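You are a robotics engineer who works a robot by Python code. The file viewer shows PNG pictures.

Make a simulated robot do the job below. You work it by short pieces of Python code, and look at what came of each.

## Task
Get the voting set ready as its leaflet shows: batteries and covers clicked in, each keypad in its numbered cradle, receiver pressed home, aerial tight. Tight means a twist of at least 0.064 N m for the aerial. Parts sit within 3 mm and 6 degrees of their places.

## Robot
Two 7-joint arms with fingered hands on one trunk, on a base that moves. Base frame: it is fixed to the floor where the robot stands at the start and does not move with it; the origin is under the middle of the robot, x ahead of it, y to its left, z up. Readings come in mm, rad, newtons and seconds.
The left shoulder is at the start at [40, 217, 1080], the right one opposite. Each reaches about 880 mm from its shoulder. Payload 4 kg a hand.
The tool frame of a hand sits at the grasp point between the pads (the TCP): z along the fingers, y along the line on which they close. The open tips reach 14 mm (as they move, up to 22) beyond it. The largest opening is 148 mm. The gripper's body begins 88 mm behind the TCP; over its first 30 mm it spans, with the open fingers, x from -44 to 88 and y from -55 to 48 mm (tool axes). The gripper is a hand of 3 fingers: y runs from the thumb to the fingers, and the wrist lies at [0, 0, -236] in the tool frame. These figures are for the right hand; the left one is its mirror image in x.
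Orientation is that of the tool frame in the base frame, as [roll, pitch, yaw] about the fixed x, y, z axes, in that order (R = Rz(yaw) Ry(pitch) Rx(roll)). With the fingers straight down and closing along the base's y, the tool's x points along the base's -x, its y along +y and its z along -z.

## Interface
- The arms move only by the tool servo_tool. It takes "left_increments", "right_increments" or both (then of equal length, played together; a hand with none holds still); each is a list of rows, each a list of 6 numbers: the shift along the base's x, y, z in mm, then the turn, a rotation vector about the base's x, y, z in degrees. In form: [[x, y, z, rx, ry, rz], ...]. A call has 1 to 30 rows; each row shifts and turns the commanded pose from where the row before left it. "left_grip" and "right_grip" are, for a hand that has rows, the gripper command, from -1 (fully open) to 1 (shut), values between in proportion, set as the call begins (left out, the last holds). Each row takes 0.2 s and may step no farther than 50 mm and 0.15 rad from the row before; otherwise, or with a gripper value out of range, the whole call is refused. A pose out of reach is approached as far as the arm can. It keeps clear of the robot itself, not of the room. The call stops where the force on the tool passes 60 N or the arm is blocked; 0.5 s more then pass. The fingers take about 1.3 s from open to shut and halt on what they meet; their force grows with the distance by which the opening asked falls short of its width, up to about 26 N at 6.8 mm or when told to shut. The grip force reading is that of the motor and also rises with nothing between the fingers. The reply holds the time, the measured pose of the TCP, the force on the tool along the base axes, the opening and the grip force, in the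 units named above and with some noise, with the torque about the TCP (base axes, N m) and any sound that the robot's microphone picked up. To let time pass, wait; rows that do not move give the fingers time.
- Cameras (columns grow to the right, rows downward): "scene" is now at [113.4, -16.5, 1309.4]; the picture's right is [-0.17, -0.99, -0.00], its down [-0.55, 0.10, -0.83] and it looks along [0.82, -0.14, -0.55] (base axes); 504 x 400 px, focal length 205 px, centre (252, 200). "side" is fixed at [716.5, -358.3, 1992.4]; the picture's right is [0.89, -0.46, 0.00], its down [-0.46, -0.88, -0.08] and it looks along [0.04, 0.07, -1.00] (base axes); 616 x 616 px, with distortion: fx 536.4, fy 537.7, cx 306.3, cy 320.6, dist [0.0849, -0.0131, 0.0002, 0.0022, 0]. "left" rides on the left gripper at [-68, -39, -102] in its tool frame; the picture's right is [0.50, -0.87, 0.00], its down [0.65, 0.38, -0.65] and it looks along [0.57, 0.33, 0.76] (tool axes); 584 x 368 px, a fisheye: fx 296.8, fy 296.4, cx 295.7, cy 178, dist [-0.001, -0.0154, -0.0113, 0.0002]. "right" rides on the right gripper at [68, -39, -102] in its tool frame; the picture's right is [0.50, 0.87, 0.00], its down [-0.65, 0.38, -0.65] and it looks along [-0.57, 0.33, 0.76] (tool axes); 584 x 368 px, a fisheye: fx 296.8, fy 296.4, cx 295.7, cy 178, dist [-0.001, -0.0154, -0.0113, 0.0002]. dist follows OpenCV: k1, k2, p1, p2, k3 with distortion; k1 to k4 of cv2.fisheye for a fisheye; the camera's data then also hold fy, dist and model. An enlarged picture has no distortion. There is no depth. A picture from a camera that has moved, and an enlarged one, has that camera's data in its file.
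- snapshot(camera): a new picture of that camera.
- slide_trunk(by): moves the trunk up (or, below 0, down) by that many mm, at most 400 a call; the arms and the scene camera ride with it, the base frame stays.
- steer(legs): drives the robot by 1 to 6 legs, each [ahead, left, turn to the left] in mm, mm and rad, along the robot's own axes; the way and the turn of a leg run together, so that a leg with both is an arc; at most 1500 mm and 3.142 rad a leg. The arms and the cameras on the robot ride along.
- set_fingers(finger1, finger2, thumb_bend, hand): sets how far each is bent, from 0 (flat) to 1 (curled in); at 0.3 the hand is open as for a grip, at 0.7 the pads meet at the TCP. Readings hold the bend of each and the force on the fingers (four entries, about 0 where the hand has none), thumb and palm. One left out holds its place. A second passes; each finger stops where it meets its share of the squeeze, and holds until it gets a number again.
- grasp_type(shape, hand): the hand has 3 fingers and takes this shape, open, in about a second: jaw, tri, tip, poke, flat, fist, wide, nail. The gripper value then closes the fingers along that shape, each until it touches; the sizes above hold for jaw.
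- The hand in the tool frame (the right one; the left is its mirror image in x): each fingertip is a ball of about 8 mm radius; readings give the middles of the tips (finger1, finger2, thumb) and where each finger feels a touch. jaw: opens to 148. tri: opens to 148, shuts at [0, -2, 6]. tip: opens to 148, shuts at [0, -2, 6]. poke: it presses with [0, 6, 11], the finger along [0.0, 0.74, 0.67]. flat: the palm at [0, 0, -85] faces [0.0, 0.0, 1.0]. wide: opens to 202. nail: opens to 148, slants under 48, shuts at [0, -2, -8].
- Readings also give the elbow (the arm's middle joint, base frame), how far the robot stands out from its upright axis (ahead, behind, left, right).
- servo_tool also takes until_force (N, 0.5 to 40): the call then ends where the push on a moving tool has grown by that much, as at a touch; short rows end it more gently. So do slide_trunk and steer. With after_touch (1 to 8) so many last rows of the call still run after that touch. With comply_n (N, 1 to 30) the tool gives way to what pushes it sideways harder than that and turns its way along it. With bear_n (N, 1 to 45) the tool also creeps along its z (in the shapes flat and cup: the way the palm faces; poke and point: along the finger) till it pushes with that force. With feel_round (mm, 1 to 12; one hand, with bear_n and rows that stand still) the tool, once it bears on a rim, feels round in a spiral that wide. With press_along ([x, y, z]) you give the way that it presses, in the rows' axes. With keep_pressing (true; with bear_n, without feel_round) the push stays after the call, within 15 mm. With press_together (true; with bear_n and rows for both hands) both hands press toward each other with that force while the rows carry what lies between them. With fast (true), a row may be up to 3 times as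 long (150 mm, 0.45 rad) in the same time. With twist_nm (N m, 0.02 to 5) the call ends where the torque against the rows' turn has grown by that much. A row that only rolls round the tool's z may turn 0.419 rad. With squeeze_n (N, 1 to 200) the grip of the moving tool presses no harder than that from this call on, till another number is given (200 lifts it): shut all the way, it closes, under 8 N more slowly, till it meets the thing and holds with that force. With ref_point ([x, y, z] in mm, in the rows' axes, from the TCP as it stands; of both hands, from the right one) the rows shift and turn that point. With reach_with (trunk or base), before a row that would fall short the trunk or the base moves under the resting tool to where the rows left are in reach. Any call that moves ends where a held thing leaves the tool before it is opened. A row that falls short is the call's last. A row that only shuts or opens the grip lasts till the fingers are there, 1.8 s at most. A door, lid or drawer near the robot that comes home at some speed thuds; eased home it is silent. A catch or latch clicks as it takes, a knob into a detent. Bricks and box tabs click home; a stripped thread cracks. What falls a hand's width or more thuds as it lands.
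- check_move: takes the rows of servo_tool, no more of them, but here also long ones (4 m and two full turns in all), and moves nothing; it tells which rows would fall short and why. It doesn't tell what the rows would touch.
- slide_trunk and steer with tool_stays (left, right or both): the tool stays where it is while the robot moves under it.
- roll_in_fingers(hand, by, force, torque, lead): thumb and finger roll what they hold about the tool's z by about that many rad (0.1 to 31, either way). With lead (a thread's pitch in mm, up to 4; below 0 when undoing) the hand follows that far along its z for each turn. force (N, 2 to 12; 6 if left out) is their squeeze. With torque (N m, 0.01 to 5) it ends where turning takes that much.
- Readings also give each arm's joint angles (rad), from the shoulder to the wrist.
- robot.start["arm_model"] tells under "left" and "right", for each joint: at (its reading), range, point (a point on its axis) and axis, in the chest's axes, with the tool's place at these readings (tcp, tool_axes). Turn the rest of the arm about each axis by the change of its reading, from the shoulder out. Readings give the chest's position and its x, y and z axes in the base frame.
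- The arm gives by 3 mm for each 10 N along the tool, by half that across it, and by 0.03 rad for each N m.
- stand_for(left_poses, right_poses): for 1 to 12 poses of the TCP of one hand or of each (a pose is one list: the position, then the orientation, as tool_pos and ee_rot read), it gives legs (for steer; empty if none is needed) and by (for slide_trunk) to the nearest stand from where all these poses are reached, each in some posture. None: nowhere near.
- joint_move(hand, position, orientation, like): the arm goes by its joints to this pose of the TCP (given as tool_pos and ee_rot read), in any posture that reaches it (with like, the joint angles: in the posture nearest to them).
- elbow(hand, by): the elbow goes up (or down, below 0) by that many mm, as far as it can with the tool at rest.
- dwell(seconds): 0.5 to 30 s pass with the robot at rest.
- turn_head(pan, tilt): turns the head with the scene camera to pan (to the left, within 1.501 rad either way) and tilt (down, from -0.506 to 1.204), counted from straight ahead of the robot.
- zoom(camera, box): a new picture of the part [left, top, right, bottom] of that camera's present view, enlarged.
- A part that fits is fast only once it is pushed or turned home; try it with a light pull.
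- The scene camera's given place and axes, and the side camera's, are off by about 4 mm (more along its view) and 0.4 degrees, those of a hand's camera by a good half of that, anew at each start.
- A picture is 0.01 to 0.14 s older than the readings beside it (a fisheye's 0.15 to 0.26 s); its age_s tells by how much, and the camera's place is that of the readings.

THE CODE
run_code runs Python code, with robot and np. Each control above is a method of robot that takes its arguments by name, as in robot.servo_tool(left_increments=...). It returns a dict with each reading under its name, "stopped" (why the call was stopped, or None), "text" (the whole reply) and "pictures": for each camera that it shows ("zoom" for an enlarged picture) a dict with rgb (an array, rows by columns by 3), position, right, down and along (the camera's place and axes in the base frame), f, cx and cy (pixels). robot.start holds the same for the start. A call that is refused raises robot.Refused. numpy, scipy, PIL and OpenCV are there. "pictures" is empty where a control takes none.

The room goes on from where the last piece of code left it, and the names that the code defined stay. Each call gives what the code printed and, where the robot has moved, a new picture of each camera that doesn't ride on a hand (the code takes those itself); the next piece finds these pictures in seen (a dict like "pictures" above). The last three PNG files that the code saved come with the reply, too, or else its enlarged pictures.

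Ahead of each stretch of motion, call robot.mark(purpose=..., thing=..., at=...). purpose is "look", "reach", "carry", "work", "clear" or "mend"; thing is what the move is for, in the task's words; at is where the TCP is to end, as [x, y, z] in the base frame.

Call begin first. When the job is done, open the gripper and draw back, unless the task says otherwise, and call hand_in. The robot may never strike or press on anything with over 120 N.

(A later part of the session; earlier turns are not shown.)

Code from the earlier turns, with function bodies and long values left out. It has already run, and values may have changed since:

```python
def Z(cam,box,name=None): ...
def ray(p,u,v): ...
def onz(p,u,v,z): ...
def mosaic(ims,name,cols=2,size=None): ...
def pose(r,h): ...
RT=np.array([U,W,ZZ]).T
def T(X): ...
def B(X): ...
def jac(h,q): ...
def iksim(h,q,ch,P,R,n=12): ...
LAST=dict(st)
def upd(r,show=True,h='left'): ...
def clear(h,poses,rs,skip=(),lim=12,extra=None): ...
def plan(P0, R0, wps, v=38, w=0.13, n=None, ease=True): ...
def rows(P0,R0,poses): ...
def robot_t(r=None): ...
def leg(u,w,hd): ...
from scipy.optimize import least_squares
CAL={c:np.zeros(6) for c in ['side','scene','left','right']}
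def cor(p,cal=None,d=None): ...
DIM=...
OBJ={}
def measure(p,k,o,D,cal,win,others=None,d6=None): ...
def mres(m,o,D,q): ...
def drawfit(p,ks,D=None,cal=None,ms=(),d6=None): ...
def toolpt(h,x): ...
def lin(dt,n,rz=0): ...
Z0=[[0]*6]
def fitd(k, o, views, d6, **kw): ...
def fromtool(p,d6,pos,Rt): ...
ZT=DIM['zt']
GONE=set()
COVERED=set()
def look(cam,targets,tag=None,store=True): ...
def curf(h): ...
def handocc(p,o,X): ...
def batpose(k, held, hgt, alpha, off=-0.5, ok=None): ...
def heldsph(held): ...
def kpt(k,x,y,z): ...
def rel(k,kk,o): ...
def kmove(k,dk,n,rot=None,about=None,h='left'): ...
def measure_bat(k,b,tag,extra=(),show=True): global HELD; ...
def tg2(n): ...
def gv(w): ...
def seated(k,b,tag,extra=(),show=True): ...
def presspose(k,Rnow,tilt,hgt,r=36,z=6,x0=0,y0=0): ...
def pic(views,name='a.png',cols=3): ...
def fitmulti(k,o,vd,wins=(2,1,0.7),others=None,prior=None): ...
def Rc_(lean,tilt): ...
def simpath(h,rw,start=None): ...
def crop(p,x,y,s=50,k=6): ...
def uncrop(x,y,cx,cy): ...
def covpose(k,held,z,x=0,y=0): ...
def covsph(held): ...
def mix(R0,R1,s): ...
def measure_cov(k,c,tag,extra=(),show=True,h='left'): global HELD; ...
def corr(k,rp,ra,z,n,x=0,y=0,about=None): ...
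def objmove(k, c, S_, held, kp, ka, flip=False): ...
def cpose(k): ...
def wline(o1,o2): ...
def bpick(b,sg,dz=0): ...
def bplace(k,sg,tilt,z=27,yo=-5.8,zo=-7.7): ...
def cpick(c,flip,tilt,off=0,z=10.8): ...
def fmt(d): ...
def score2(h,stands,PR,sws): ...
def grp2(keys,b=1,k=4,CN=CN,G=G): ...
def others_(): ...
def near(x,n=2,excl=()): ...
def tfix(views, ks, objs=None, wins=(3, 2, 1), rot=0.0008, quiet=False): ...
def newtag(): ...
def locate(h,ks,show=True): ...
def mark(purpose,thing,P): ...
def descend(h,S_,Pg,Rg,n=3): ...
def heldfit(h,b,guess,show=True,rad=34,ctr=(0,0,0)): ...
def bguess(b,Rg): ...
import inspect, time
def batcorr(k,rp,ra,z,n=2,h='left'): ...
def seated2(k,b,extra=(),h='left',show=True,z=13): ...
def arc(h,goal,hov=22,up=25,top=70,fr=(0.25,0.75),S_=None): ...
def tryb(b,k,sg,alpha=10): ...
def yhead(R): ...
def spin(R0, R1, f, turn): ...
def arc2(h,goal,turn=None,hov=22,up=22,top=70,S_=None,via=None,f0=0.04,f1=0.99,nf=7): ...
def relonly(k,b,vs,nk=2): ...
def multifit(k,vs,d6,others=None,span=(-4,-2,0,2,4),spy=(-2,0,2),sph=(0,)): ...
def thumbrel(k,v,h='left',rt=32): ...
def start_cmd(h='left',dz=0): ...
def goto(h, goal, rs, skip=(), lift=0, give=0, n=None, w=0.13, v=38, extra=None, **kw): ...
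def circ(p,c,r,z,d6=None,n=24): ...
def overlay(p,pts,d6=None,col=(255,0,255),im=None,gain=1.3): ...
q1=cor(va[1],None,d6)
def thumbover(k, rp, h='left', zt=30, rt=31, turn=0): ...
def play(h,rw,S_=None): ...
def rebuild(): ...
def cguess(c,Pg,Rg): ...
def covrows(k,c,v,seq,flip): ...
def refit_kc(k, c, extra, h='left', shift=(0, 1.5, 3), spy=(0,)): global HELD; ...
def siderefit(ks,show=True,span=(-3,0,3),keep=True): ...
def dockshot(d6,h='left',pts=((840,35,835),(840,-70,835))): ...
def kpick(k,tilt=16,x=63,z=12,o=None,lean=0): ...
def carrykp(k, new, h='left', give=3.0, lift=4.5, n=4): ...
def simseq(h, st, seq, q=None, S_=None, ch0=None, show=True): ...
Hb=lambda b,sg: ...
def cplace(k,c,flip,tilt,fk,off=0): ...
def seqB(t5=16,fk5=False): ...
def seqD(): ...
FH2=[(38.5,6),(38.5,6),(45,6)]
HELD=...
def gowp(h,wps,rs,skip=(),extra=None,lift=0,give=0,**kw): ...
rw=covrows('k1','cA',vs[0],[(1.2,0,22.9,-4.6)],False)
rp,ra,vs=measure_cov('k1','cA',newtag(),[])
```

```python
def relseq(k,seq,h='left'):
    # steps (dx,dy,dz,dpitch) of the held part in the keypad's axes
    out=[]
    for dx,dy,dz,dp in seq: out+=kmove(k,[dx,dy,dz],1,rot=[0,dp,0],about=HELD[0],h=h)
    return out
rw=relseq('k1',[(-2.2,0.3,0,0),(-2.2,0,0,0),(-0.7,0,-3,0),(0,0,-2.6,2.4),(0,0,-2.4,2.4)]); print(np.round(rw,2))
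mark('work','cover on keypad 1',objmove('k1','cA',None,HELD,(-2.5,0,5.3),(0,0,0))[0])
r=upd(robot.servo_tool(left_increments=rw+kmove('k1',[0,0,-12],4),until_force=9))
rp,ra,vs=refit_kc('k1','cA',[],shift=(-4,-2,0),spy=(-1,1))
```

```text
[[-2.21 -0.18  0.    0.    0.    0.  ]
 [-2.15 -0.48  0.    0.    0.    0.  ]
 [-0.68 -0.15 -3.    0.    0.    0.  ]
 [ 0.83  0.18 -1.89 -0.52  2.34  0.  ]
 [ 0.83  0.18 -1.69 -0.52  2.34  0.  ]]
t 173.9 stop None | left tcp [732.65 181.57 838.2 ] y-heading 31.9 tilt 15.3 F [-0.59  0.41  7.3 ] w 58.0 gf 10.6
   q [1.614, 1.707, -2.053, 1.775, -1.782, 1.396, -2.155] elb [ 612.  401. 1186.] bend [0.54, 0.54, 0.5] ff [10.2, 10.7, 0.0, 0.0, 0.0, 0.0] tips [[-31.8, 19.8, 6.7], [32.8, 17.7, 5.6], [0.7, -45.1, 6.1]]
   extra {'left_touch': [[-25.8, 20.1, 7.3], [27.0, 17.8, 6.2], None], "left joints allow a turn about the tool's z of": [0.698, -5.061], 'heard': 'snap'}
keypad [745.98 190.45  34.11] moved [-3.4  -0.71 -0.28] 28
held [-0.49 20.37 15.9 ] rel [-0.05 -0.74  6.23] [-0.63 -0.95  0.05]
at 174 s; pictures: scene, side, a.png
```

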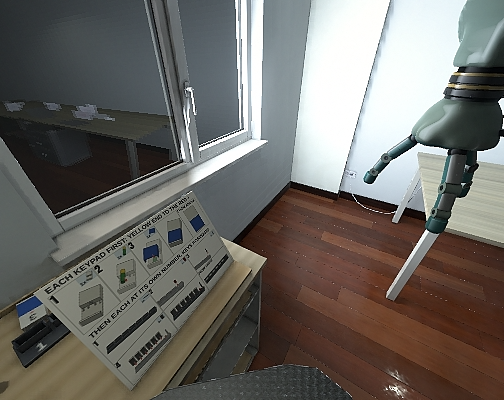

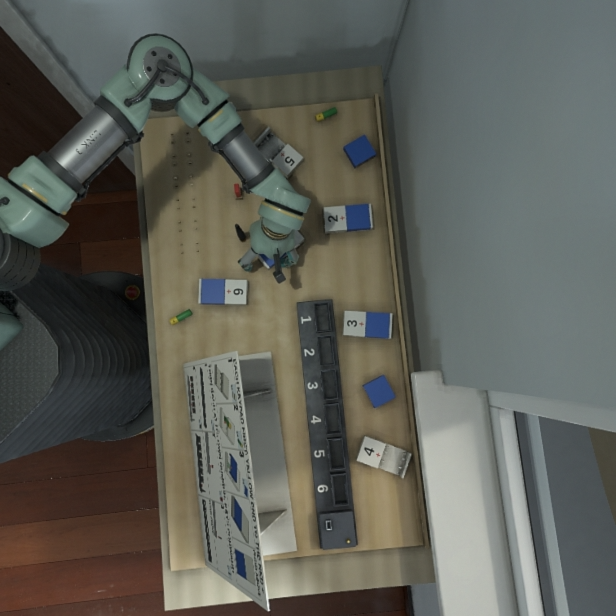

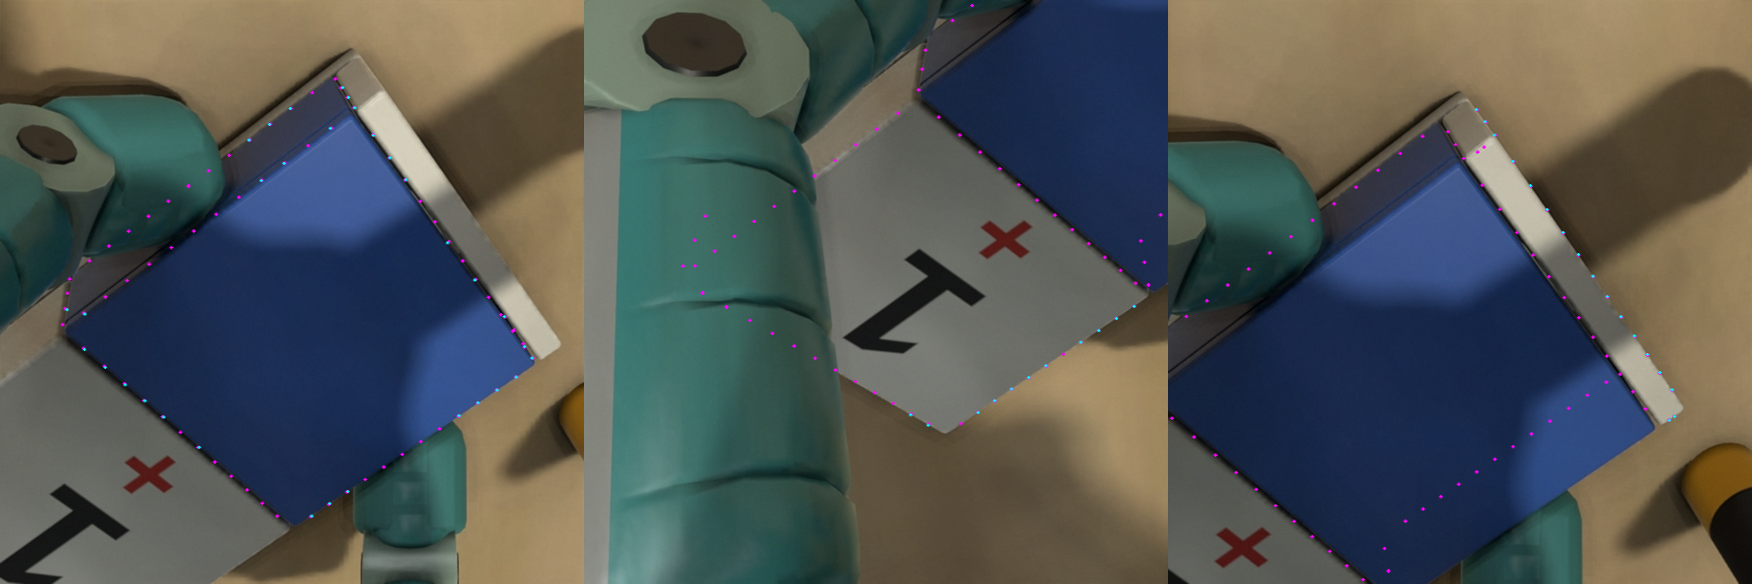

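```python
COVERED.add('k1')
P0,R0=pose(LAST,'left'); mark('work','cover on keypad 1: light pull',P0+[0,0,4])
o0,ms=fitd('cA',fromtool(vs[0],None,*HELD),[vs[0]],np.zeros(6),wins=(1,0.6),prior=[5]*6,quiet=True)
r=upd(robot.servo_tool(left_increments=lin((0,0,9),2)+Z0+Z0))
tag=newtag(); vs,full=look('left',[('held',toolpt('left',HELD[0]+HELD[1]@[0,0,9]),48)],tag)
o,ms=fitd('cA',fromtool(vs[0],None,*HELD),[vs[0]],np.zeros(6),wins=(2,1.5,1,0.6),prior=[5]*6,quiet=True); print(o0,o)
mosaic([drawfit(vs[0],{'cA':o},ms=ms),full],'a.png',cols=2)
```

```text
t 175.0 stop None | left tcp [733.09 183.15 843.7 ] y-heading 31.8 tilt 15.6 F [-0.48  0.13 -0.4 ] w 58.3 gf 9.9
   q [1.614, 1.714, -2.032, 1.784, -1.791, 1.424, -2.162] elb [ 612.  402. 1186.] bend [0.54, 0.54, 0.5] ff [9.7, 9.9, 0.0, 0.0, 0.1, 0.0] tips [[-31.9, 20.4, 7.4], [32.8, 17.7, 5.6], [0.7, -45.1, 6.1]]
   extra {'left_mean force': [-0.01, 0.06, -0.64], 'left_touch': [[-26.4, 19.2, 7.1], [26.4, 18.0, 6.2], None], 'right_mean force': [-0.03, 0.3, -0.15], "left joints allow a turn about the tool's z of": [0.698, -5.236]}
[746.41 189.8  817.98  33.4   -1.06   0.13] [746.17 189.98 822.65  33.68   2.18   0.18]
at 175 s; pictures: scene, side, a.png
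```

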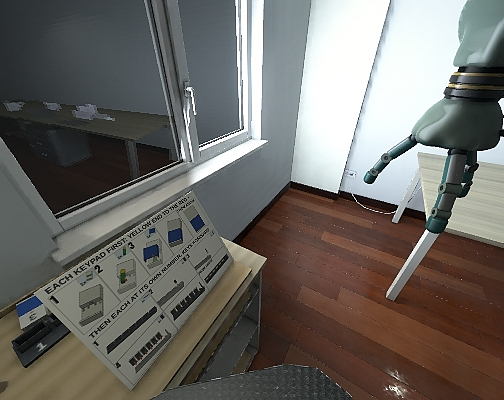

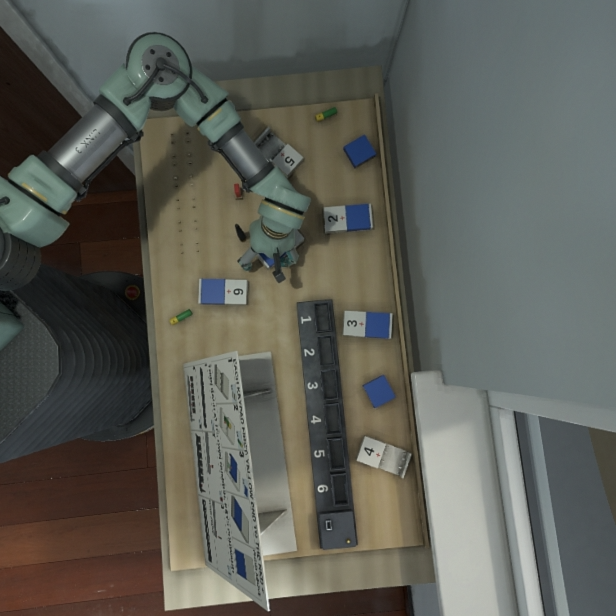

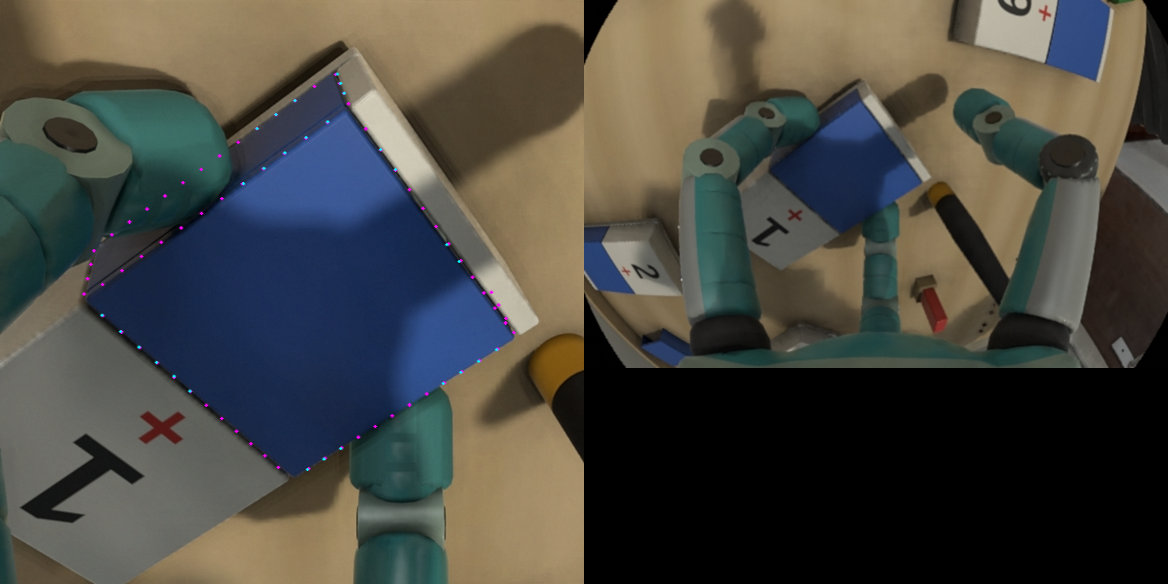

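```python
r=upd(robot.servo_tool(left_increments=lin((0,0,-5),1)+Z0))
OBJ['k1']=np.array([746.2,190.0,33.8]); rebuild()
Pg,Rg=bpick('bF',1,1.5); DW=93
Pq=Pg+B([0,-DW,58]); F84=[(50,6)]*3
P0,R0=pose(LAST,'left')
wps=[(P0+B([3,-1,38]),R0),(B([775,205,890]),mix(R0,Rg,.2)),(B([840,300,890]),mix(R0,Rg,.7)),(Pq,Rg)]
rw=gowp('left',wps,F84,skip=('table','k1'),lift=20); print(np.round(rw,1))
print(leg(163,122,robot_t()[2]),robot_t())
```

```text
t 175.7 stop None | left tcp [732.83 182.72 839.  ] y-heading 31.8 tilt 15.5 F [-0.63  0.5   0.3 ] w 58.1 gf 9.3
   q [1.607, 1.71, -2.042, 1.778, -1.782, 1.403, -2.159] elb [ 616.  400. 1185.] bend [0.54, 0.54, 0.5] ff [9.8, 9.9, 0.0, 0.1, 0.0, 0.0] tips [[-31.3, 20.2, 6.9], [32.8, 17.7, 5.6], [0.7, -45.1, 6.1]]
   extra {'left_touch': [[-27.4, 19.6, 7.1], [27.2, 18.2, 5.5], None], "left joints allow a turn about the tool's z of": [0.698, -5.061]}
14 rows; clear {'aerial': (29.5, 0, 11)}
  chk: every row is in reach
  sim: q end [ 1.67  1.66 -2.05  0.91 -1.77  1.5  -1.63] max err 0.0 elbow end [ 627.  389. 1184.] w range 389.0 419.0 zmin 1184.0 leaf 266
[[ 0.   0.  20.   0.   0.   0. ]
 [ 2.4 -2.  18.   0.  -0.   0. ]
 [13.9  1.5  8.3  1.  -0.9  6. ]
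 [24.7  4.1  4.4  1.1 -1.1  7. ]
 [19.4  5.6  0.2  1.1 -1.1  7. ]
 [17.   8.8  0.   1.1 -1.1  7. ]
 [16.3 11.5  0.   1.1 -1.1  7. ]
 [16.7 13.6  0.   1.1 -1.1  7. ]
 [18.4 15.   0.   1.1 -1.1  7. ]
 [21.4 16.1 -0.3  1.1 -1.1  7. ]
 [25.3 19.9 -4.   1.1 -1.1  7. ]
 [27.7 22.8 -6.8  1.1 -1.   6.8]
 [19.3 16.2 -5.1  0.7 -0.7  4.5]
 [ 9.6  8.1 -2.5  0.4 -0.3  2.2]]
[-69.43636756137091, 61.40996563219339, 0.0] (np.float64(162.71178022252474), np.float64(29.304207493409642), np.float64(-48.68840036011742))
at 176 s; pictures: scene, side
```

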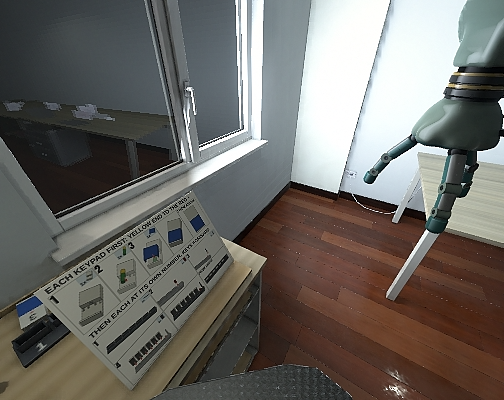

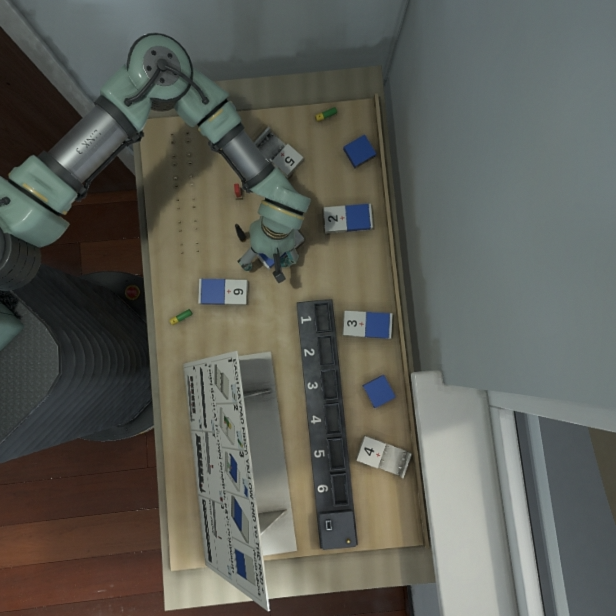

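```python
mark('clear','keypad 1',pose(LAST,'left')[0]+[0,0,30])
r=upd(robot.servo_tool(left_increments=Z0,left_grip=gv(82)))
if max(LAST['left_finger forces'])<0.6:
    mark('reach','battery for keypad 5',Pg)
    r=upd(robot.servo_tool(left_increments=rw))
    r=upd(robot.steer(legs=[leg(162.5,122,robot_t()[2])])); print(robot_t())
```

```text
t 177.3 stop None | left tcp [732.76 182.91 838.6 ] y-heading 31.8 tilt 15.5 F [-0.2 -0.3  0.5] w 81.0 gf 0.0
   q [1.607, 1.709, -2.044, 1.778, -1.782, 1.401, -2.159] elb [ 616.  400. 1185.] bend [0.48, 0.48, 0.48] ff [0.0, 0.1, 0.0, 0.0, 0.0, 0.1] tips [[-42.1, 24.1, 6.2], [41.4, 24.2, 5.5], [-1.0, -48.8, 6.8]]
   extra {'left_mean force': [0.03, -0.16, 0.27], 'right_mean force': [0.01, 0.02, -0.04], "left joints allow a turn about the tool's z of": [0.698, -5.061]}
t 180.8 stop None | left tcp [895.76 399.97 872.4 ] y-heading 108.0 tilt 0.3 F [ 0.09 -0.5   0.  ] w 81.7 gf 0.0
   q [1.665, 1.663, -2.032, 0.916, -1.796, 1.518, -1.627] elb [ 627.  390. 1187.] bend [0.48, 0.48, 0.48] ff [0.1, 0.0, 0.1, 0.0, 0.0, 0.1] tips [[-42.1, 24.1, 6.2], [41.4, 24.2, 5.5], [-1.0, -48.8, 6.8]]
   extra {"left joints allow a turn about the tool's z of": [1.222, -4.538]}
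t 182.9 stop None | left tcp [896.4  493.02 873.4 ] y-heading 108.0 tilt 0.4 F [0.63 0.04 0.  ] w 81.7 gf 0.2
   q [1.665, 1.663, -2.033, 0.916, -1.794, 1.517, -1.628] elb [ 621.  483. 1186.] bend [0.48, 0.48, 0.48] ff [0.1, 0.0, 0.0, 0.0, 0.0, 0.1] tips [[-42.1, 24.1, 6.2], [41.4, 24.2, 5.5], [-1.0, -48.8, 6.8]]
(np.float64(166.42741769059626), np.float64(125.4266504409641), np.float64(-48.631104580604344))
at 183 s; pictures: scene, side
```

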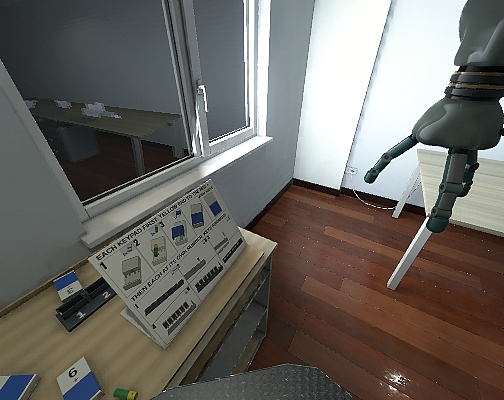

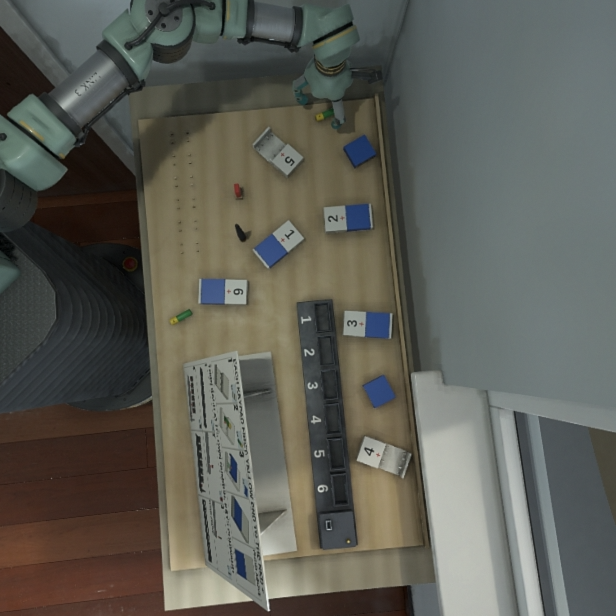

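```python
S_=locate('left',['bF','k5']); print('tool',T(S_[0]),'goal',T(Pg),yhead(S_[1]),yhead(Rg))
ps=plan(*S_,[(Pg+[0,0,25],Rg),(Pg,Rg)],n=6); rw=rows(*S_,ps); print(np.round(rw,1)); c=robot.check_move(left_increments=rw); print(c['text'].split('\n')[0]); simpath('left',rw)
if 'every row' in c['text']:
    r=upd(robot.servo_tool(left_increments=rw+Z0,left_grip=gv(33)))
    S_=locate('left',['bF','k5']); print('tool',T(S_[0]),'goal',T(Pg))
```

```text
tfix [ 2.19 -1.66 -0.36] [-0.    0.02 -0.03] [('bF', 54, 0.05), ('k5', 52, 0.07)]
tool [896.79 490.03 872.16] goal [895.62 493.26 813.27] 107.89123757442823 108.02682849473152
[[  0.    1.   -6.6  -0.    0.    0. ]
 [  0.1   1.5 -11.3  -0.1   0.    0. ]
 [  0.    0.9 -13.4  -0.1   0.    0.1]
 [  0.    0.  -13.4  -0.    0.    0. ]
 [  0.    0.   -9.4   0.    0.    0. ]
 [  0.    0.   -4.7   0.    0.    0. ]]
every row is in reach
  sim: q end [ 1.5   1.54 -2.28  0.8  -1.31  1.22 -1.65] max err 0.0 elbow end [ 649.  456. 1176.] w range 456.0 481.0 zmin 1176.0 leaf 427
t 184.9 stop None | left tcp [894.57 495.95 812.1 ] y-heading 108.0 tilt 0.4 F [ 0.02 -0.85 -0.4 ] w 33.7 gf 0.0
   q [1.497, 1.55, -2.271, 0.805, -1.323, 1.225, -1.653] elb [ 644.  458. 1176.] bend [0.66, 0.66, 0.55] ff [0.1, 0.0, 0.0, 0.0, 0.0, 0.0] tips [[-21.2, 12.0, -8.9], [22.4, 11.7, -7.9], [0.5, -24.9, -8.6]]
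   extra {"left joints allow a turn about the tool's z of": [1.222, -4.538]}
tfix [ 1.32 -0.59 -1.07] [-0.   -0.03  0.01] [('bF', 48, 0.11), ('k5', 30, 0.18)]
tool [895.69 494.58 812.86] goal [895.62 493.26 813.27]
at 185 s; pictures: scene, side, a.png
```

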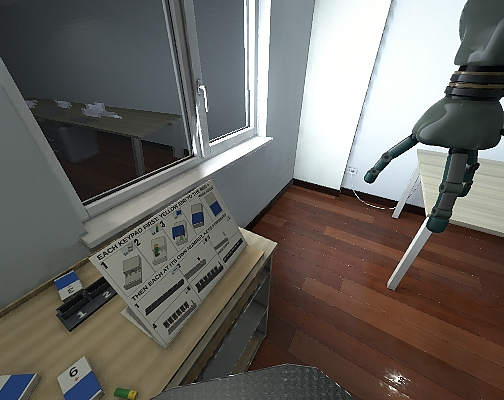

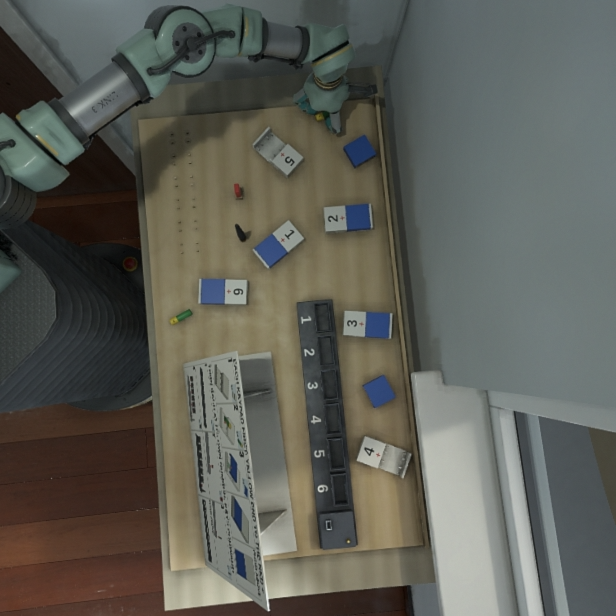

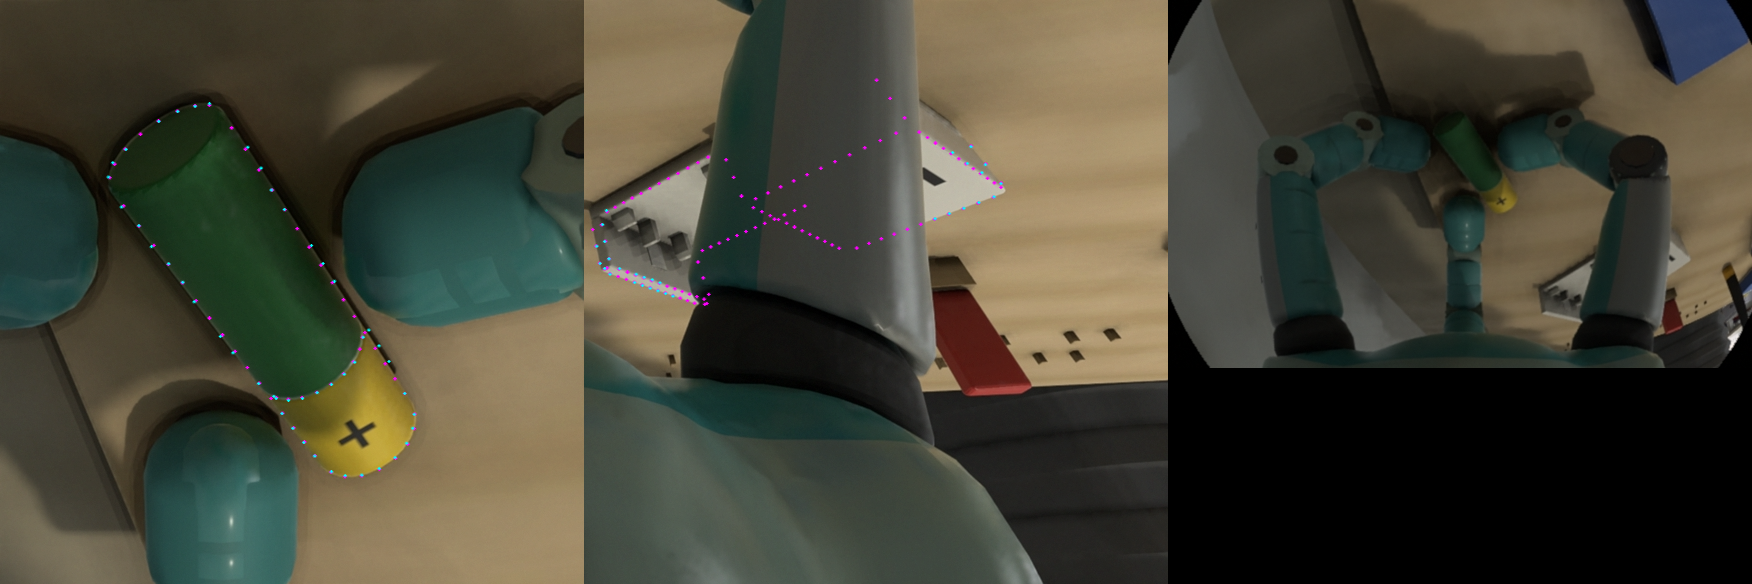

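```python
r=upd(robot.servo_tool(left_increments=Z0,left_grip=1,squeeze_n=5))
HELD=heldfit('left','bF',bguess('bF',Rg)); GONE.add('bF'); rebuild()
H_=(HELD[0]+[0,0,1],HELD[1]); Pp,Rp=batpose('k5',H_,23,10); print(T(Pp),yhead(Rp))
rw=goto('left',(Pp,Rp),curf('left'),extra=heldsph(H_),skip=('table',),hov=0,top=18,up=25,f0=0.02,nf=5,w=0.14); print(np.round(rw,1))
```

```text
t 186.9 stop None | left tcp [894.91 495.12 814.2 ] y-heading 107.9 tilt 0.3 F [-0.15  0.91 -0.1 ] w 11.6 gf 5.0
   q [1.504, 1.553, -2.265, 0.813, -1.337, 1.229, -1.644] elb [ 647.  457. 1175.] bend [0.74, 0.74, 0.56] ff [5.7, 5.2, 0.0, 0.0, 5.9, 0.0] tips [[-7.0, 4.8, -9.1], [6.7, 4.6, -7.3], [0.0, -20.5, -8.4]]
   extra {'left_mean force': [-0.04, 0.15, 0.33], 'left_touch': [[-4.5, 1.8, -5.7], [3.1, 2.4, -5.8], [-0.2, -15.3, -6.8]], 'right_mean force': [-0.04, -0.07, -0.21], "left joints allow a turn about the tool's z of": [1.222, -4.538]}
held [-0.31 -8.24 -6.88] [1.   0.03 0.03] n 33 change [ 1.  -2.2 -0.6 -1.6  1.9 -0. ]
[761.79 418.76 842.07] 224.23039408018965
17 rows; clear {'k5h': (7.8, 50, 40), 'k5e': (7.3, 50, 36)}
  chk: every row is in reach
  sim: q end [ 1.85  1.99 -2.09  1.58 -1.99  1.6   0.75] max err 0.0 elbow end [ 537.  553. 1148.] w range 469.0 554.0 zmin 1148.0 leaf 431
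[[ -1.8  -0.2  18.7   0.1   0.    1.5]
 [ -6.6  -0.9  15.3   0.5   0.1   6.2]
 [-10.9  -1.5   8.9   0.6   0.2   7.9]
 [-11.3  -1.6   3.    0.6   0.2   7.9]
 [-10.3  -1.4   0.    0.5   0.4   7.9]
 [-10.3  -1.4   0.    0.5   0.4   7.9]
 [-10.3  -1.4   0.    0.4   0.5   7.9]
 [-10.3  -1.4   0.    0.4   0.5   7.9]
 [-10.3  -1.4   0.    0.3   0.6   7.9]
 [-10.3  -1.4   0.    0.2   0.6   7.9]
 [-10.3  -1.4   0.    0.1   0.7   7.9]
 [-10.3  -1.4   0.    0.    0.7   7.9]
 [-10.2  -1.4  -0.   -0.    0.7   7.9]
 [-10.8  -1.5  -0.5  -0.2   0.6   7.9]
 [-10.3  -1.4  -1.6  -0.2   0.6   7.9]
 [ -6.   -0.8  -3.   -0.2   0.4   5.5]
 [ -1.8  -0.3 -13.   -0.    0.1   0.9]]
at 187 s; pictures: scene, side, a.png
```

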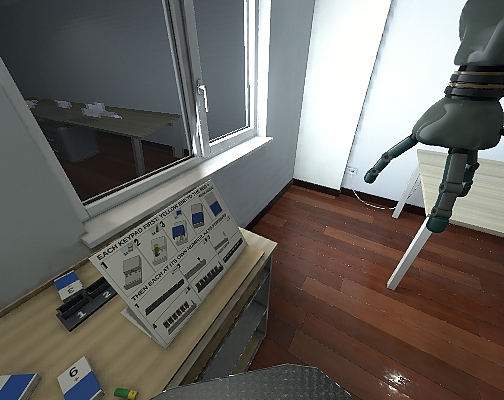

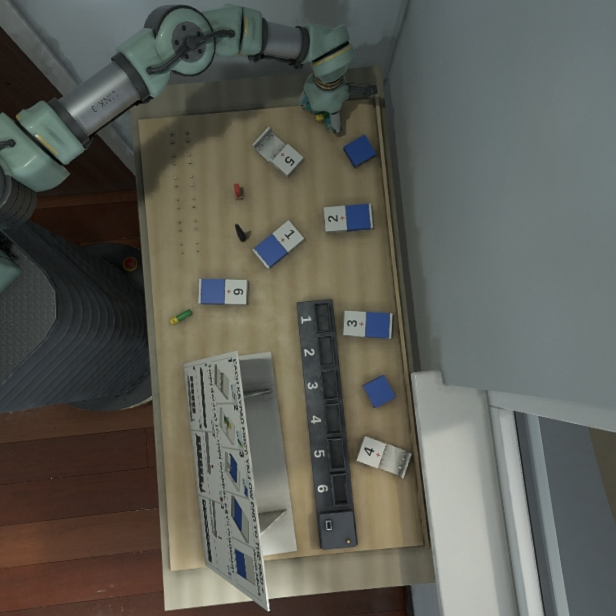

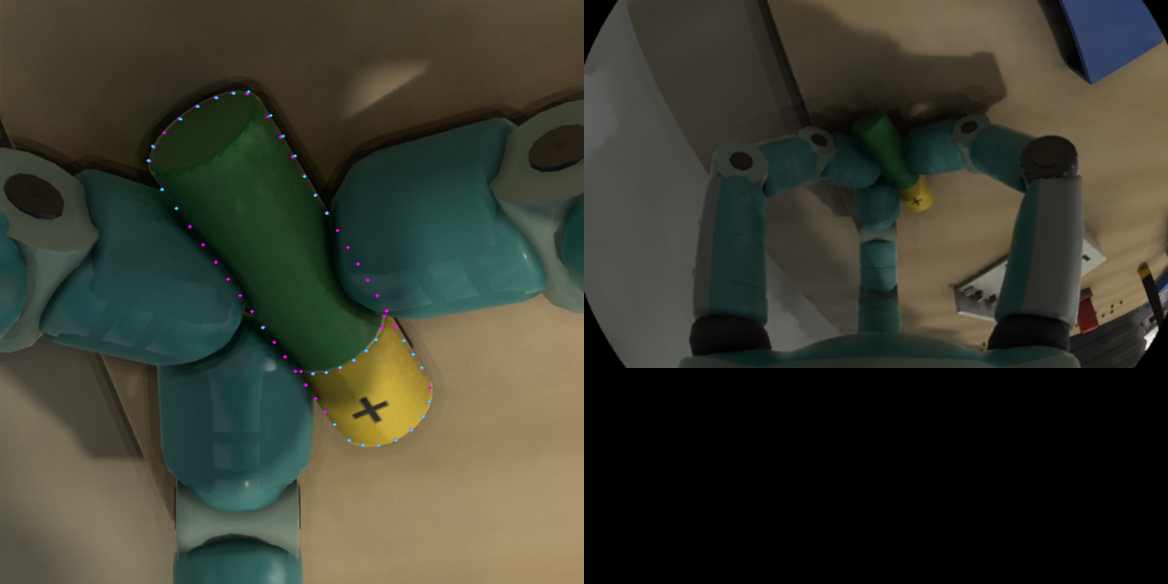

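```python
print(LAST['chest position'],T(LAST['chest position']),LAST['stands out'])
u_,w_,hd=robot_t(); z0=LAST['chest position'][2]
sq=[('k5b',batpose('k5',H_,13,10),None),('cC',cpick('cC',0,16,6),None),('k5c',cplace('k5','cC',0,16,True,6),None)]
def swivel(h,q,by):
    q=np.array(q,float); ch=(np.zeros(3),np.eye(3)); P,R,J,pts=jac(h,q); z0=pts[3][2]
    for it in range(60):
        Pc,Rcu,J,pts=jac(h,q); nv=np.linalg.svd(J)[2][-1]; dz=(jac(h,q+1e-4*nv)[3][3][2]-pts[3][2])/1e-4; need=z0+by-pts[3][2]
        if abs(need)<1: break
        q=q+nv*np.clip(need/dz,-.04,.04); q=iksim(h,q,ch,P,R,n=1)[0]
    return q
for dz in (0,40):
    for by in (0,40,70):
        q=swivel('left',LAST['left_joint angles'],by); print('trunk +%d elbow +%d'%(dz,by),q.round(2)); simseq('left',(u_,w_,hd,z0+dz),sq,q=q)
```

```text
[200.1, 52.1, 1197.0] [ 166.23  122.98 1197.  ] [435.0, 276.0, 865.0, 502.0]
trunk +0 elbow +0 [ 1.5   1.55 -2.26  0.81 -1.34  1.23 -1.64]
  k5b    err 0.0 q [ 1.92  1.99 -2.16  1.58 -2.02  1.61  0.75] elb [ 537.  554. 1138.] wmax 554 leaf 437
  cC     err 0.0 q [ 1.42  1.33 -2.32  0.54 -0.8   1.24 -1.75] elb [ 685.  394. 1161.] wmax 545 leaf 397
  k5c    err 0.0 q [ 2.49  2.38 -2.06  1.77 -2.69  2.02 -1.16] elb [468. 524. 994.] wmax 524 leaf 437
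trunk +0 elbow +40 [ 1.78  1.55 -2.57  0.81 -1.31  1.22 -1.65]
  k5b    err 0.1 q [ 2.51  2.2  -2.21  1.58 -2.72  2.26  0.34] elb [ 519.  522. 1028.] wmax 525 leaf 437
  cC     err 40.7 q [ 2.97  2.   -2.57  1.03 -2.41  1.71 -1.53] elb [ 609.  465. 1059.] wmax 521 leaf 427
  k5c    err 0.3 q [ 2.6   2.42 -2.03  1.77 -2.86  2.18 -1.31] elb [471. 504. 970.] wmax 504 leaf 428
trunk +0 elbow +70 [ 1.78  1.55 -2.57  0.81 -1.31  1.22 -1.65]
  k5b    err 0.1 q [ 2.51  2.2  -2.21  1.58 -2.72  2.26  0.34] elb [ 519.  522. 1028.] wmax 525 leaf 437
  cC     err 40.7 q [ 2.97  2.   -2.57  1.03 -2.41  1.71 -1.53] elb [ 609.  465. 1059.] wmax 521 leaf 427
  k5c    err 0.3 q [ 2.6   2.42 -2.03  1.77 -2.86  2.18 -1.31] elb [471. 504. 970.] wmax 504 leaf 428
trunk +40 elbow +0 [ 1.5   1.55 -2.26  0.81 -1.34  1.23 -1.64]
  k5b    err 0.0 q [ 1.9   1.93 -2.31  1.52 -1.88  1.39  0.8 ] elb [ 552.  546. 1183.] wmax 546 leaf 451
  cC     err 0.3 q [ 1.07  1.17 -2.34  0.22 -0.44  1.36 -1.93] elb [ 687.  359. 1141.] wmax 538 leaf 378
  k5c    err 0.0 q [ 2.09  2.21 -2.23  1.71 -2.18  1.34 -0.75] elb [ 478.  568. 1123.] wmax 568 leaf 447
trunk +40 elbow +40 [ 1.78  1.55 -2.57  0.81 -1.31  1.22 -1.65]
  k5b    err 0.0 q [ 2.56  2.24 -2.3   1.52 -2.7   2.14  0.37] elb [ 514.  514. 1052.] wmax 520 leaf 451
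  cC     err 49.7 q [ 2.97  2.07 -2.57  1.02 -2.43  1.64 -1.54] elb [ 599.  461. 1076.] wmax 514 leaf 437
  k5c    err 2.2 q [ 2.64  2.47 -2.09  1.71 -2.86  2.07 -1.3 ] elb [463. 494. 994.] wmax 494 leaf 438
trunk +40 elbow +70 [ 1.78  1.55 -2.57  0.81 -1.31  1.22 -1.65]
  k5b    err 0.0 q [ 2.56  2.24 -2.3   1.52 -2.7   2.14  0.37] elb [ 514.  514. 1052.] wmax 520 leaf 451
  cC     err 49.7 q [ 2.97  2.07 -2.57  1.02 -2.43  1.64 -1.54] elb [ 599.  461. 1076.] wmax 514 leaf 437
  k5c    err 2.2 q [ 2.64  2.47 -2.09  1.71 -2.86  2.07 -1.3 ] elb [463. 494. 994.] wmax 494 leaf 438
at 187 s; pictures: none, as the robot has not moved
```

```python
sd=robot.snapshot(camera='side')['pictures']['side']; zs=Z('side',[350,0,440,110]); zs['cam']='side'; qs=cor(zs)
s2=Z('side',[120,0,260,110]); s2['cam']='side'
def bearing(q,pts):
    out=[]
    for u_,v_ in pts: o,d=ray(q,u_,v_); d=RT.T@d; out.append(np.degrees(np.arctan2(d[1],d[0])))
    return T(o),out
print(bearing(q1,[(327,224),(420,408),(507,580)]))
mosaic([np.clip(zs['rgb']*1.5,0,255).astype(np.uint8),np.clip(s2['rgb']*1.5,0,255).astype(np.uint8)],'a.png'); print(zs['rgb'].shape,s2['rgb'].shape)
```

```text
(array([669.61, 191.07, 939.55]), [np.float64(48.45288430761848), np.float64(48.35999202387775), np.float64(48.31771136207795)])
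(616, 616, 3) (616, 616, 3)
at 187 s; pictures: a.png
```

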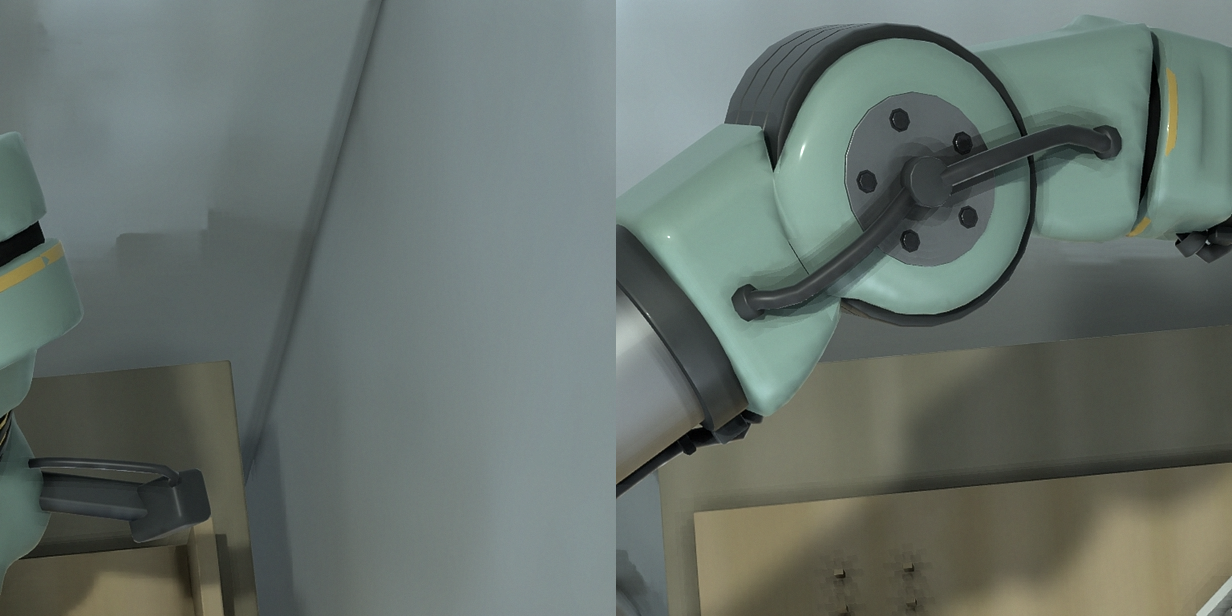

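```python
o1,b1=bearing(q1,[(327,224),(507,580)]); o2,b2=bearing(qs,[(377,5),(310,230),(262,410)]); print(o2,b2)
a1,a2=np.radians(np.mean(b1)),np.radians(np.mean(b2)); t_=np.linalg.solve([[np.cos(a1),-np.cos(a2)],[np.sin(a1),-np.sin(a2)]],(o2-o1)[:2]); print('corner',o1[:2]+t_[0]*np.array([np.cos(a1),np.sin(a1)]))
q2=cor(s2); zc=LAST['left_elbow'][2]+45
c_=onz(q2,905-616,180,zc); print(T(c_),T(LAST['left_elbow']),[round(float(np.linalg.norm(onz(q2,u_-616,v_,zc)-c_)),1) for u_,v_ in [(895,28),(1037,180),(915,326)]])
print('desk edge',T(onz(qs,130,369,ZT-12)),T(onz(qs,229,362,ZT-12)))
```

```text
[ 799.42  -67.58 1993.34] [np.float64(68.92479149835506), np.float64(69.05968259289565), np.float64(69.01589797721346)]
corner [1073.04  645.24]
[ 667.42  424.12 1219.8 ] [ 647.09  457.14 1174.8 ] [54.2, 44.5, 51.5]
desk edge [995.53 596.23 799.77] [1034.81  595.32  799.77]
at 187 s; pictures: none, as the robot has not moved
```

```python
mark('carry','battery into keypad 5',batpose('k5',H_,13,10)[0])
r=upd(robot.servo_tool(left_increments=rw+Z0))
HELD=heldfit('left','bF',H_,show=False)
rp,ra,vs=measure_bat('k5','bF',newtag(),[])
```

```text
t 191.0 stop None | left tcp [759.37 417.78 841.8 ] y-heading 224.6 tilt 10.0 F [ 0.09  0.04 -0.6 ] w 11.6 gf 4.9
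   q [1.669, 1.96, -2.021, 1.595, -1.862, 1.471, 0.794] elb [ 538.  550. 1172.] bend [0.74, 0.74, 0.56] ff [5.6, 5.3, 0.0, 0.1, 5.6, 0.0] tips [[-7.0, 4.8, -9.1], [6.7, 4.6, -7.3], [0.0, -20.5, -8.4]]
   extra {'left_touch': [[-3.9, 1.9, -5.9], [3.0, 2.3, -4.5], [0.1, -14.9, -6.9]], "left joints allow a turn about the tool's z of": [3.84, -2.793]}
held [-0.07 -8.16 -6.52] [1.   0.03 0.03] n 30 change [ 0.2 -0.1  0.7 -0.3 -0.3 -0. ]
vfix [-0.58  0.44  0.41] [ 0.03 -0.86  0.04] [('k5', 29, 0.02), ('k5', 38, 0.12)]
held [ 0.02 -8.14 -6.39] [1.   0.03 0.03] n 33 rel [-0.17 -0.86 34.55] [ 0.67 -0.33 -9.37]
at 191 s; pictures: scene, side, a.png
```

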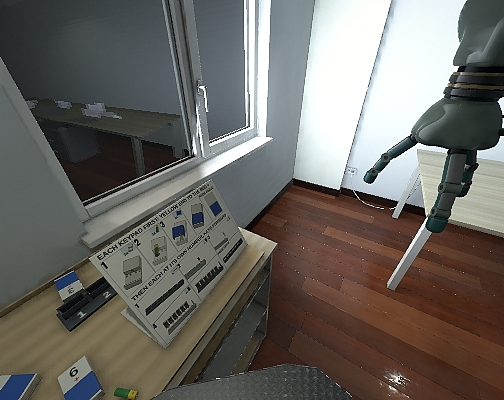

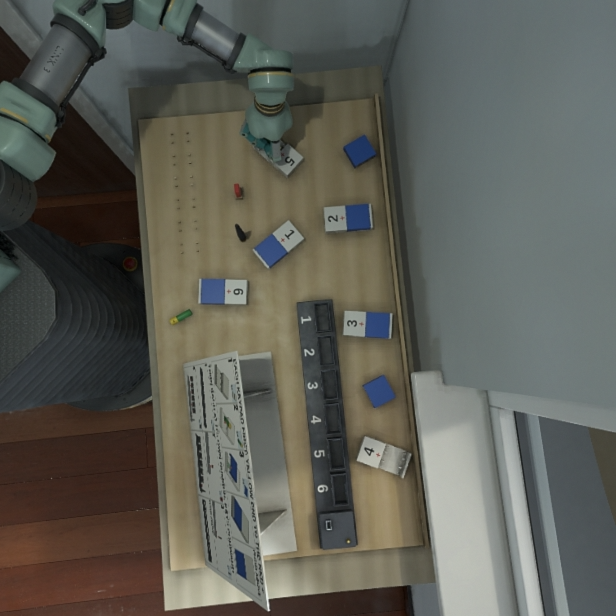

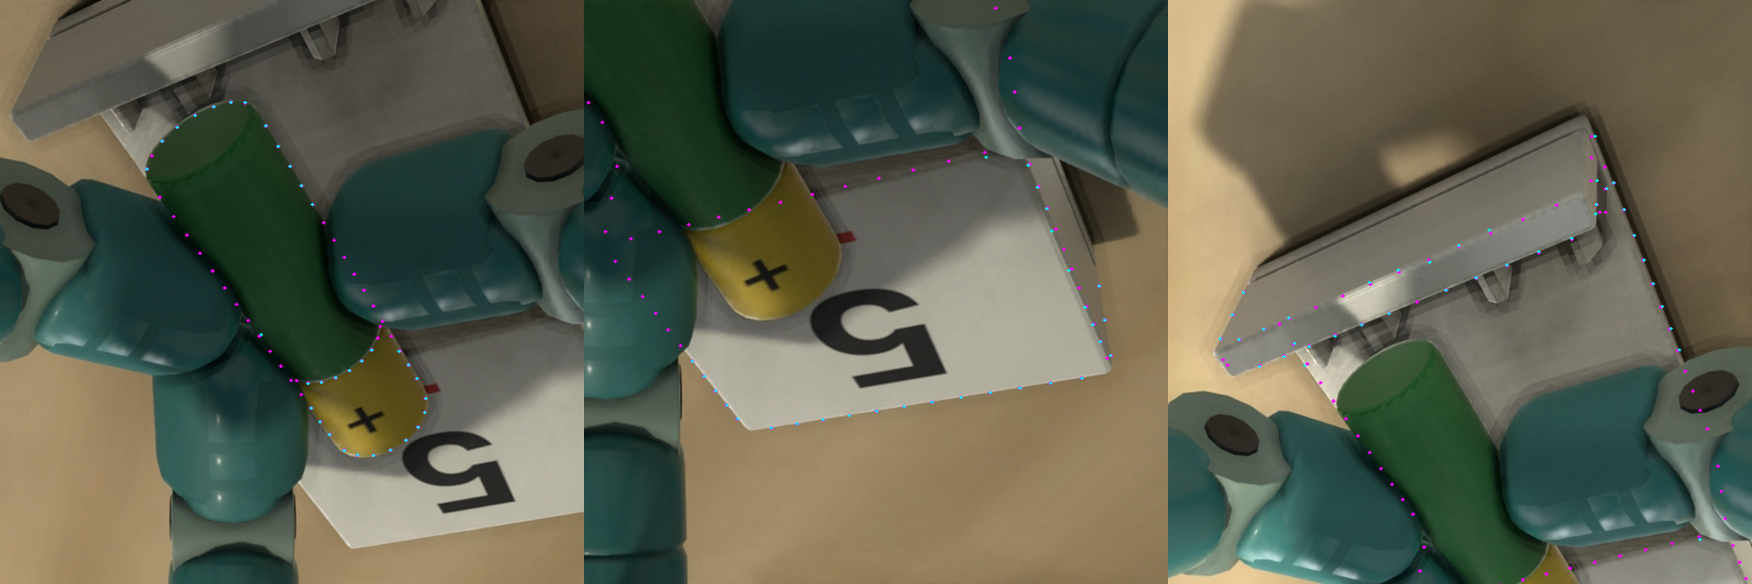

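```python
def vfix(views,ks,wins=(3,2,1),objs=None,quiet=False,pr=(1.8,.0025)):
    # camera pose correction with a true Gaussian prior (robust weights on the edges only), several starts
    objs=objs or OBJ; pr=np.array([pr[0]]*3+[pr[1]]*3); best=None
    for st in ([0,0,0],[1.8,0,0],[-1.8,0,0],[0,1.8,0],[0,-1.8,0]):
        d6=np.r_[st,0,0,0].astype(float)
        for win in wins+(0.7,):
            ms=[m for m in (measure(p,k,objs[k],DIM,CAL,win,objs,d6) for p,k in zip(views,ks)) if m]
            if not ms: break
            c_=max(1.5,2*win); rob=lambda e:np.sign(e)*c_*np.sqrt(np.log1p((e/c_)**2))
            so=least_squares(lambda x:np.concatenate([rob(mres(m,objs[m['k']],DIM,cor(m['p'],None,x*pr))/m['sig'])/np.sqrt(max(1,len(m['sig'])/20)) for m in ms]+[x]),d6/pr); d6=so.x*pr
        if not ms: continue
        n=sum(len(m['S']) for m in ms); sc=n-1.5*so.cost
        if best is None or sc>best[0]: best=(sc,d6,ms)
    _,d6,ms=best
    if not quiet: print('vfix',d6[:3],np.degrees(d6[3:]),[(m['k'],len(m['S']),round(float(np.median(np.abs(mres(m,objs[m['k']],DIM,cor(m['p'],None,d6))/m['sc']))),2)) for m in ms])
    return d6,ms
t0=time.time(); rp,ra,vs=measure_bat('k5','bF',newtag(),[]); print(time.time()-t0)
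rw=kmove('k5',[-0.7-rp[0],-rp[1],(25.7-rp[2])*.45],1,rot=[0,0,-ra[0]],about=HELD[0])+kmove('k5',[0,0,(25.7-rp[2])*.55],1)
r=upd(robot.servo_tool(left_increments=rw+Z0))
rp,ra,vs=measure_bat('k5','bF',newtag(),[])
```

```text
vfix [ 1.62  0.51 -0.47] [-0.02 -0.13  0.  ] [('k5', 29, 0.02), ('k5', 33, 0.1)]
held [-0.07 -8.14 -6.49] [1.   0.03 0.03] n 33 rel [-0.45  0.07 35.06] [ 0.09 -0.01 -9.79]
10.647531509399414
t 191.8 stop None | left tcp [758.68 420.31 834.2 ] y-heading 224.6 tilt 10.0 F [ 0.2  -0.24 -0.5 ] w 11.6 gf 4.9
   q [1.677, 1.955, -2.054, 1.587, -1.85, 1.442, 0.799] elb [ 542.  550. 1172.] bend [0.74, 0.74, 0.56] ff [5.8, 5.3, 0.0, 0.0, 5.7, 0.0] tips [[-7.0, 4.8, -9.1], [6.7, 4.6, -7.3], [0.0, -20.5, -8.4]]
   extra {'left_touch': [[-3.4, 1.7, -5.4], [3.1, 1.9, -4.5], [-0.7, -15.7, -7.5]], "left joints allow a turn about the tool's z of": [3.84, -2.269]}
vfix [1.68 1.01 0.34] [-0.08 -0.12  0.15] [('k5', 29, 0.03), ('k5', 26, 0.09)]
held [ 0.18 -8.06 -6.26] [1.   0.03 0.03] n 33 rel [-1.32 -0.2  26.97] [ 0.23 -0.23 -9.81]
at 192 s; pictures: scene, side, a.png
```

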